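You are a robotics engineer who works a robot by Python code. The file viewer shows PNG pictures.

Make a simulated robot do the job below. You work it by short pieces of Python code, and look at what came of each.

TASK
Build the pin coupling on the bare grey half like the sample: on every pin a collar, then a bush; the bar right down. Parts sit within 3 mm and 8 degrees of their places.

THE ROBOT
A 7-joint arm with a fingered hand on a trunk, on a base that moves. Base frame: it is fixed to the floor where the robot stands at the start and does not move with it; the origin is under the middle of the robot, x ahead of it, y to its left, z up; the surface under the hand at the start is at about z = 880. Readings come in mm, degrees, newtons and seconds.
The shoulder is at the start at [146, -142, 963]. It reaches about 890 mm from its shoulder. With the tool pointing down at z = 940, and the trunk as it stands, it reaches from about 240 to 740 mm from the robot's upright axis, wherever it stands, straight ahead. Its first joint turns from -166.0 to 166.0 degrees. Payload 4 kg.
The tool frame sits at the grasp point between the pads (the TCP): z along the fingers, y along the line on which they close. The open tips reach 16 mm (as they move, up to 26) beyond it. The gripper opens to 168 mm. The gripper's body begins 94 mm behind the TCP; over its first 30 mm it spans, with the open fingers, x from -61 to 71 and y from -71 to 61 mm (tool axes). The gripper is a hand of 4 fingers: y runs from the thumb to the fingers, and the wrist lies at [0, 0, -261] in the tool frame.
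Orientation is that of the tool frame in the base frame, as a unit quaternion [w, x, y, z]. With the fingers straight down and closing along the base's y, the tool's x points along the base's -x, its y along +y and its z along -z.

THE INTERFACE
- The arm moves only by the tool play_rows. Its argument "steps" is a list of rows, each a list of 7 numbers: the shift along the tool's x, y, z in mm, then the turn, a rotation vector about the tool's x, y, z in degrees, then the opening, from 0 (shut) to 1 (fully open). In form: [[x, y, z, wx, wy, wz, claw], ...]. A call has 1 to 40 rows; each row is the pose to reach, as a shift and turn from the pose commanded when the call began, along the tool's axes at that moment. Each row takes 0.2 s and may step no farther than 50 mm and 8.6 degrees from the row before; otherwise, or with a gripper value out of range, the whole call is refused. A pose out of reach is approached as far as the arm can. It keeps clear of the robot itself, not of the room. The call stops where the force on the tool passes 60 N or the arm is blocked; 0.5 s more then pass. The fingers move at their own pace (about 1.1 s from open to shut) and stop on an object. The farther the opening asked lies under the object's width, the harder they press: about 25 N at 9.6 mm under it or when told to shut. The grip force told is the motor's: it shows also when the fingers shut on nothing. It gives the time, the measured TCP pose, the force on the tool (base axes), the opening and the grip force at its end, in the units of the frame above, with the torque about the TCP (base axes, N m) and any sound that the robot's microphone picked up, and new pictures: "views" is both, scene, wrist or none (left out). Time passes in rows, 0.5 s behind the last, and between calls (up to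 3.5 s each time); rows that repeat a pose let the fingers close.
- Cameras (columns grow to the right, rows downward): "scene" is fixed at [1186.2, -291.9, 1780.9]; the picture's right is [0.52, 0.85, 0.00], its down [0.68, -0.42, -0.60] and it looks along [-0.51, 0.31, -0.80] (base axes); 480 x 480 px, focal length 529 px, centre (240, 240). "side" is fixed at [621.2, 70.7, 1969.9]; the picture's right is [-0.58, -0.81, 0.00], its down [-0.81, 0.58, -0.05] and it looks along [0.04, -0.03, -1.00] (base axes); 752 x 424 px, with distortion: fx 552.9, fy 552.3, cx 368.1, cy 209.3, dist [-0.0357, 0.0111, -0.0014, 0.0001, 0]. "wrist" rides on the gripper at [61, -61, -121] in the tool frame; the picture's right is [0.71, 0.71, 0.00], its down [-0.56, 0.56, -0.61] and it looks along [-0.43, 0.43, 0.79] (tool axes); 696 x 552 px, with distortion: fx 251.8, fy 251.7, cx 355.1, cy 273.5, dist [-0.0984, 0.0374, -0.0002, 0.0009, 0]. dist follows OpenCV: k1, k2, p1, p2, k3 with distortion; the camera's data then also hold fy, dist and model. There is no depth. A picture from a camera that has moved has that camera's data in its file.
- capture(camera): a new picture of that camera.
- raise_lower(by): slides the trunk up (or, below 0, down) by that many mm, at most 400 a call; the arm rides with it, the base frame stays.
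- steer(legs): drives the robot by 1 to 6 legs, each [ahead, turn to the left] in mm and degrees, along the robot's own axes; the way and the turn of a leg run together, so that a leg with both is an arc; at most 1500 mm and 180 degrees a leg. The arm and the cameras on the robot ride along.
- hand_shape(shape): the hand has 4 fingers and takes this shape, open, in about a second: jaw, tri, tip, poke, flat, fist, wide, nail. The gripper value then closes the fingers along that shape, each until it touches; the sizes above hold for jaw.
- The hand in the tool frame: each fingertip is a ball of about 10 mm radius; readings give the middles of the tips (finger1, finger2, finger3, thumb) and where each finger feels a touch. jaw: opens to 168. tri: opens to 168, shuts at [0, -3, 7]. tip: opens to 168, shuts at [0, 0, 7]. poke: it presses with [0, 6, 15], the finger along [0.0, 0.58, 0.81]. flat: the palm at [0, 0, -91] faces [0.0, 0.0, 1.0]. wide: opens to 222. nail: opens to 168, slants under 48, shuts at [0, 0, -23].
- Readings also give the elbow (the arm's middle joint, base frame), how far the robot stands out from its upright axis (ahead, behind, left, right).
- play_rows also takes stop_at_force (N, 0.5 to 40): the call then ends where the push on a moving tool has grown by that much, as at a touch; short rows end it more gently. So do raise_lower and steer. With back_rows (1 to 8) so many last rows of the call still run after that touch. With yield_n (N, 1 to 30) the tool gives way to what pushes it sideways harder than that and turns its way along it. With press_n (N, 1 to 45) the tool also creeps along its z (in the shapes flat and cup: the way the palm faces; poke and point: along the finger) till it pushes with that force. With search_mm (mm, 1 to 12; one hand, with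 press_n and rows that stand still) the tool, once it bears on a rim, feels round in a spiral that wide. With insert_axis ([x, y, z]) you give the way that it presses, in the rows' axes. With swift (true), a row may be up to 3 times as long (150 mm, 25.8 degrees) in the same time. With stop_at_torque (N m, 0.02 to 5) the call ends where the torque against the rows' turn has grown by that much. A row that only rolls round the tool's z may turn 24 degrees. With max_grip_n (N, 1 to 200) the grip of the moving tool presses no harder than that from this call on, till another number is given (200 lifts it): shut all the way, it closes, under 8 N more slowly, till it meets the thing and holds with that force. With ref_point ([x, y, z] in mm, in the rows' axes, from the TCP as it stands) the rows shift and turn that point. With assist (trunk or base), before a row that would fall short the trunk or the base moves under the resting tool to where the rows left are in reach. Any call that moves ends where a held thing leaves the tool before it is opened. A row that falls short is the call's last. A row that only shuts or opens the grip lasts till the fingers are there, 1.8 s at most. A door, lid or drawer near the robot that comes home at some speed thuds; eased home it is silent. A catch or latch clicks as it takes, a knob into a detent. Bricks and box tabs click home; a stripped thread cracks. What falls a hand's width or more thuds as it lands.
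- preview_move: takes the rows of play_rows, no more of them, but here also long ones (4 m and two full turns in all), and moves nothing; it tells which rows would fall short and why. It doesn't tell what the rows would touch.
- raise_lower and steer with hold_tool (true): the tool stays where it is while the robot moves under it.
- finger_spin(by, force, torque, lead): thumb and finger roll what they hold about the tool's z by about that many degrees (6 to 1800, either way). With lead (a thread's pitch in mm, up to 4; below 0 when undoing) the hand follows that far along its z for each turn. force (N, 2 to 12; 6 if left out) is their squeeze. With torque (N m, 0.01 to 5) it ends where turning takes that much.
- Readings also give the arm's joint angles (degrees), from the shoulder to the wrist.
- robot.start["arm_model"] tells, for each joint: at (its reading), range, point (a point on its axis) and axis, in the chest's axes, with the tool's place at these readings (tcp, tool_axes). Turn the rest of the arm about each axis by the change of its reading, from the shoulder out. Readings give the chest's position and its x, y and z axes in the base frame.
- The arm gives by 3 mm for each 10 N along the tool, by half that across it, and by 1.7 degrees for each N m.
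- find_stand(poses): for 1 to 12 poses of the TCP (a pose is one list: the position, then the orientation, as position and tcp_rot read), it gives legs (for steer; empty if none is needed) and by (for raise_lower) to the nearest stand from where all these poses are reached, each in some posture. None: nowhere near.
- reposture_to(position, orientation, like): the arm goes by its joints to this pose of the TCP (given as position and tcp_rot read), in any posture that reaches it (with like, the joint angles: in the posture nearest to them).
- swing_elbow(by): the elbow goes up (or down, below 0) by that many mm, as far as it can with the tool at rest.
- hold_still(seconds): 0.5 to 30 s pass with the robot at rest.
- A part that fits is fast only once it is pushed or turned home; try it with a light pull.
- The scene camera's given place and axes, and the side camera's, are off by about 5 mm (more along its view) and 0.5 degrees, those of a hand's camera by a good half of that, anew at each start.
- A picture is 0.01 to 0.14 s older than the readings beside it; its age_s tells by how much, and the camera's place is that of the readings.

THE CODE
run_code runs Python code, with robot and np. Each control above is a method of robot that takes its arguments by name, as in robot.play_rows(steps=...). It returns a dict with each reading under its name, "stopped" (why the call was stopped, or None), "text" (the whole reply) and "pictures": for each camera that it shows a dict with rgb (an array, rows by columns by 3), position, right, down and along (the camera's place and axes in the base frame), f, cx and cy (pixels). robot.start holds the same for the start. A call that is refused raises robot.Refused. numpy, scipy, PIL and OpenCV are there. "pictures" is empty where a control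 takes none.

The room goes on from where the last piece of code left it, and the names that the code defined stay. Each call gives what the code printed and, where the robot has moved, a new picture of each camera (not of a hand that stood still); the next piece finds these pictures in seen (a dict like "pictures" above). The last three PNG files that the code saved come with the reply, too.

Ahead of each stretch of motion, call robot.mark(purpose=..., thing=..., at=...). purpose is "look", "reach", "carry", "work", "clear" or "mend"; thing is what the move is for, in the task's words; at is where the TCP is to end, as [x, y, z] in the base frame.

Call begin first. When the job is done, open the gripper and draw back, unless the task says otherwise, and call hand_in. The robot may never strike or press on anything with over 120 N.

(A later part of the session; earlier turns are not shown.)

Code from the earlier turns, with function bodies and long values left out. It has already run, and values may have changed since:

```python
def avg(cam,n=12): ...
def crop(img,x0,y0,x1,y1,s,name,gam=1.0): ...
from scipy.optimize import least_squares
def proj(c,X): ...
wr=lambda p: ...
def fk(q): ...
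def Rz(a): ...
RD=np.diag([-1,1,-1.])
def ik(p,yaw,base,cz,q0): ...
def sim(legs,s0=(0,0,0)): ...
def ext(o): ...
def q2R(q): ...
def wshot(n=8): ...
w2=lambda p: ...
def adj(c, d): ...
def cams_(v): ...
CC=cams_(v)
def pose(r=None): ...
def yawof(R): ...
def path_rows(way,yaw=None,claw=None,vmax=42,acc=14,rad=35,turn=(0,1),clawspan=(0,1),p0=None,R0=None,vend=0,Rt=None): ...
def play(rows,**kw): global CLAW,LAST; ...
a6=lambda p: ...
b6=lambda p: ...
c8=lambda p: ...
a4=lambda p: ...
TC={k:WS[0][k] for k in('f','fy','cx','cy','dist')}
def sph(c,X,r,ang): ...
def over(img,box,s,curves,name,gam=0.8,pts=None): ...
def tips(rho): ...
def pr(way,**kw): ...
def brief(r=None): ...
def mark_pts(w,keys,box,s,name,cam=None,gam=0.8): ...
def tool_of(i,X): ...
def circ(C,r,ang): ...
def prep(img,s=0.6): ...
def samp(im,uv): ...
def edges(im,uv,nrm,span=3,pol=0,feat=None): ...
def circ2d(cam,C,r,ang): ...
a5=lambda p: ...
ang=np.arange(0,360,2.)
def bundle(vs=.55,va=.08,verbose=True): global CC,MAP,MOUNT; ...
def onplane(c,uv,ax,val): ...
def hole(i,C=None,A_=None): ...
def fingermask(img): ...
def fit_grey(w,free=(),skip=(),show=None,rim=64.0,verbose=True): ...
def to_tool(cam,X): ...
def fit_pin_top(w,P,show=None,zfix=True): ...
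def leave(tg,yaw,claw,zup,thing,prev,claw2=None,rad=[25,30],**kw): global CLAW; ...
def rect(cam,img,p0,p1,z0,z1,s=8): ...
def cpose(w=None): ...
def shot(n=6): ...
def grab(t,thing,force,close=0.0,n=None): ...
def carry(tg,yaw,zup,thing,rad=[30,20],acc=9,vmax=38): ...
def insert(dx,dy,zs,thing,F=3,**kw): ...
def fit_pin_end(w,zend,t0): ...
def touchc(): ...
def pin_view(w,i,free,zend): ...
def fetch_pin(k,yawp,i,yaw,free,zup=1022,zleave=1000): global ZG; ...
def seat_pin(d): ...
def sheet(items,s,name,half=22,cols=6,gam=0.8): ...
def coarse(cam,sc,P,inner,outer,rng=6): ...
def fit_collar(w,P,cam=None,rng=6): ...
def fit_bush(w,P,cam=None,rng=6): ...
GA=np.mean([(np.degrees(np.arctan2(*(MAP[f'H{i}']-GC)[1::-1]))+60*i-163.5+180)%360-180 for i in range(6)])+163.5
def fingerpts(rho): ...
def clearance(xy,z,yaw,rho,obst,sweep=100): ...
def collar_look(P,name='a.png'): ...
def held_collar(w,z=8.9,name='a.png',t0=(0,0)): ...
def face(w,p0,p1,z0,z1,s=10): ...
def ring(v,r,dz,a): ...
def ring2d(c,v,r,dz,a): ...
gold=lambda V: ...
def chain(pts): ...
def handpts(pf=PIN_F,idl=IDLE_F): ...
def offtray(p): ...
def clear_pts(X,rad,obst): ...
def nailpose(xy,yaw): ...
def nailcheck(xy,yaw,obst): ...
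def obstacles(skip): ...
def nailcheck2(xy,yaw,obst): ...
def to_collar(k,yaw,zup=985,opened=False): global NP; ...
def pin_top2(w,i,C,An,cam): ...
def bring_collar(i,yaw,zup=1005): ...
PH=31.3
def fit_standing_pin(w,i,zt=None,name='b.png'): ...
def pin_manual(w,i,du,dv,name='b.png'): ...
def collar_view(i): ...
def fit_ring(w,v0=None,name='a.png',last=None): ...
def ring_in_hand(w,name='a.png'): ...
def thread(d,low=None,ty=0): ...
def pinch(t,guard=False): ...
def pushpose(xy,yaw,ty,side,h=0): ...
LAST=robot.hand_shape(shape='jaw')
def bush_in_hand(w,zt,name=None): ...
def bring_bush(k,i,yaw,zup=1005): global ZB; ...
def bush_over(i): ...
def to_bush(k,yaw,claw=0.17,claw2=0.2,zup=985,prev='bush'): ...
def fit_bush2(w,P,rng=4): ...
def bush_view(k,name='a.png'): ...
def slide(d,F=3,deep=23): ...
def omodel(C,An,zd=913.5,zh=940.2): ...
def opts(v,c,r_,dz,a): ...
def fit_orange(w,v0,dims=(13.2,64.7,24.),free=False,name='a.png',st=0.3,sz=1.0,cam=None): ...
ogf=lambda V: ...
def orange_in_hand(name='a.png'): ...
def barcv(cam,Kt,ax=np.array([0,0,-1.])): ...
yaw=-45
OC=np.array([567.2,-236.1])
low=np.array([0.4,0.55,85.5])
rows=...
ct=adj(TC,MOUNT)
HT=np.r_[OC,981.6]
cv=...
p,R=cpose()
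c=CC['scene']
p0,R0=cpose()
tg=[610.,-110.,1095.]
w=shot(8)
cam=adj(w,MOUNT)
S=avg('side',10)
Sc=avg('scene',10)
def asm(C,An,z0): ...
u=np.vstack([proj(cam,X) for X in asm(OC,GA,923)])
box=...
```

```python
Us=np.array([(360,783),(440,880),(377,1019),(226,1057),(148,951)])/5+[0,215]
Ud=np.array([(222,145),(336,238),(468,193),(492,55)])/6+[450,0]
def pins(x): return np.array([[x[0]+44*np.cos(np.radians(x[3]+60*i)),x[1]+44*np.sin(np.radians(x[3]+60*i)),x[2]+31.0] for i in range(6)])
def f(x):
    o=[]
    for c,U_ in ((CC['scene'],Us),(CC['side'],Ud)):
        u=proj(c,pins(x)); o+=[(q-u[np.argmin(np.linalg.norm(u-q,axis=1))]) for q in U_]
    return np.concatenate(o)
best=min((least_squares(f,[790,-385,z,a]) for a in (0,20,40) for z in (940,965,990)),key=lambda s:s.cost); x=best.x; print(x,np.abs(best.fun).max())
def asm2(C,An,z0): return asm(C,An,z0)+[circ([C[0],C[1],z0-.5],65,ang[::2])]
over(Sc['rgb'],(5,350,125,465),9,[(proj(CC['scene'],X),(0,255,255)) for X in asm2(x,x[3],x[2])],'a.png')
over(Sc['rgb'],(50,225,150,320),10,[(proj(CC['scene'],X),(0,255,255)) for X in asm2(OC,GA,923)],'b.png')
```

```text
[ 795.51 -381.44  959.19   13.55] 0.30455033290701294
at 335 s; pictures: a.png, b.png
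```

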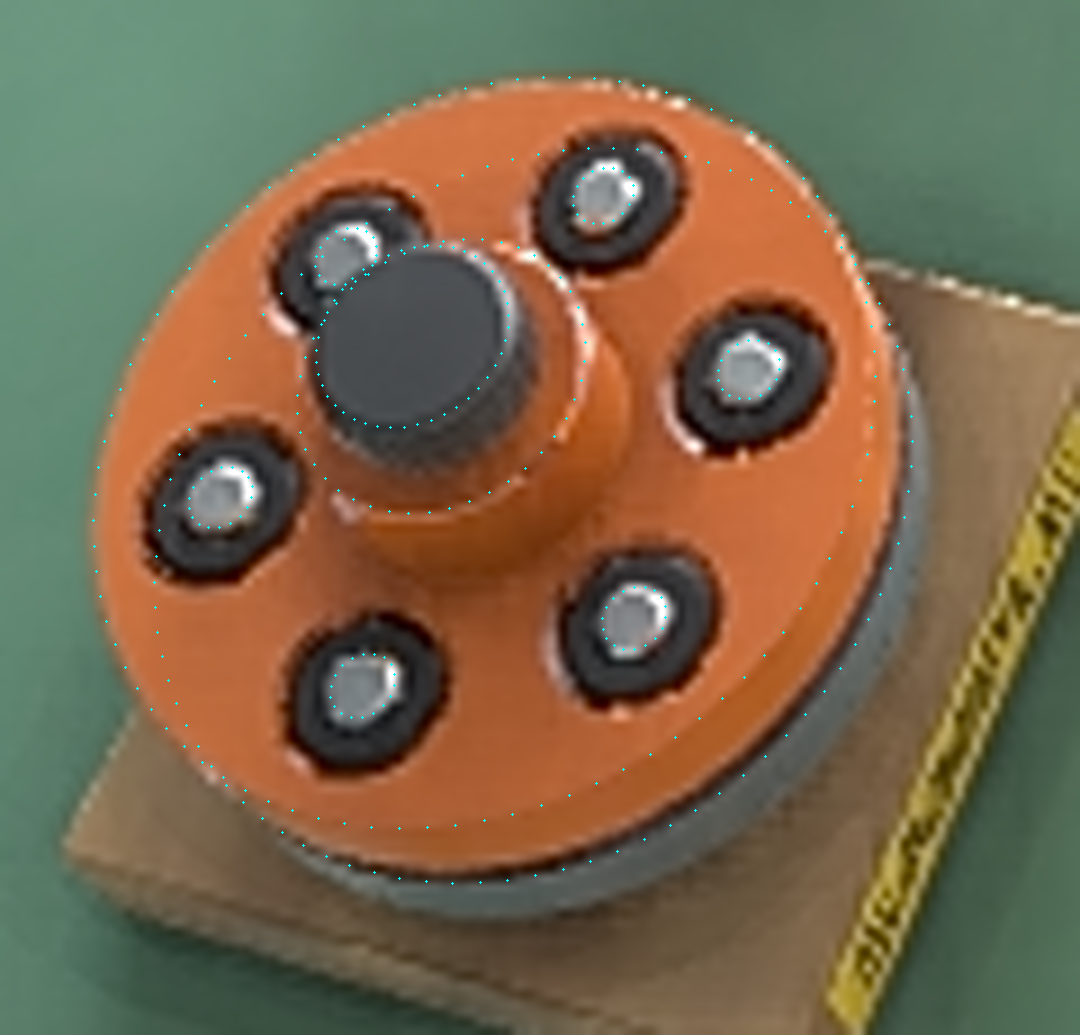

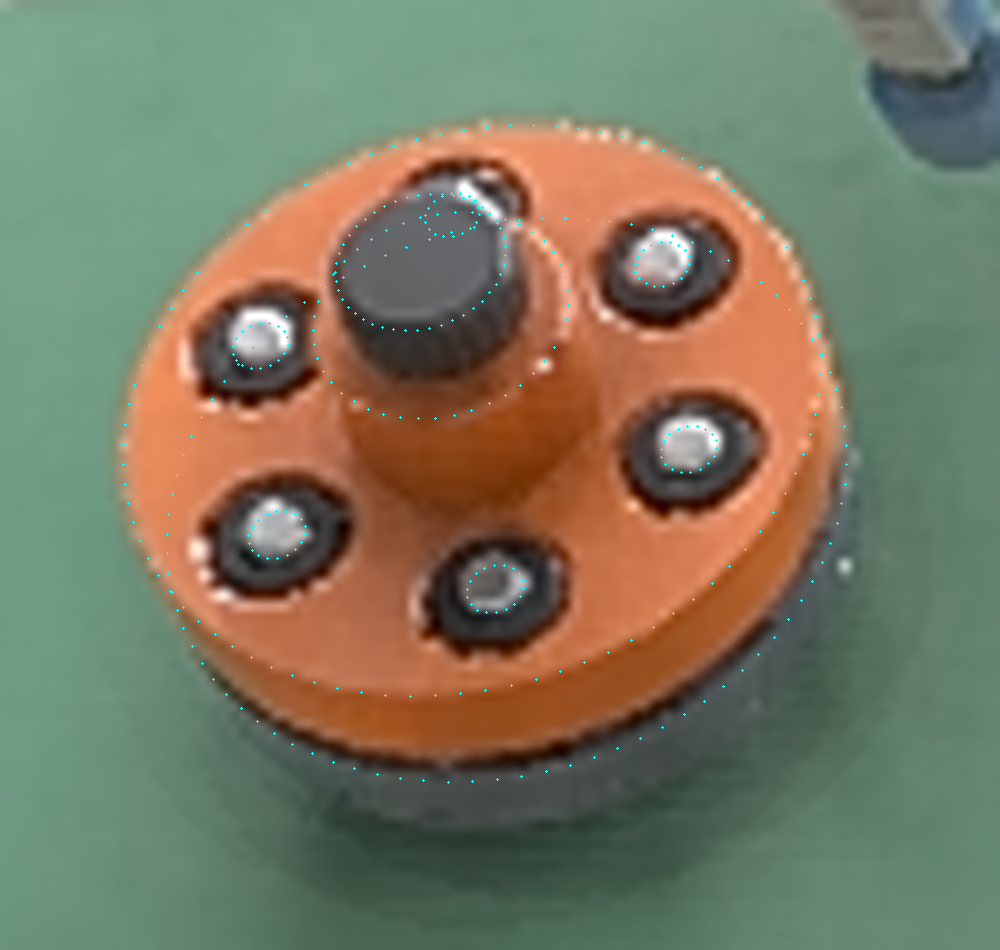

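Request:
hand_in()

```text
Handed in.
```

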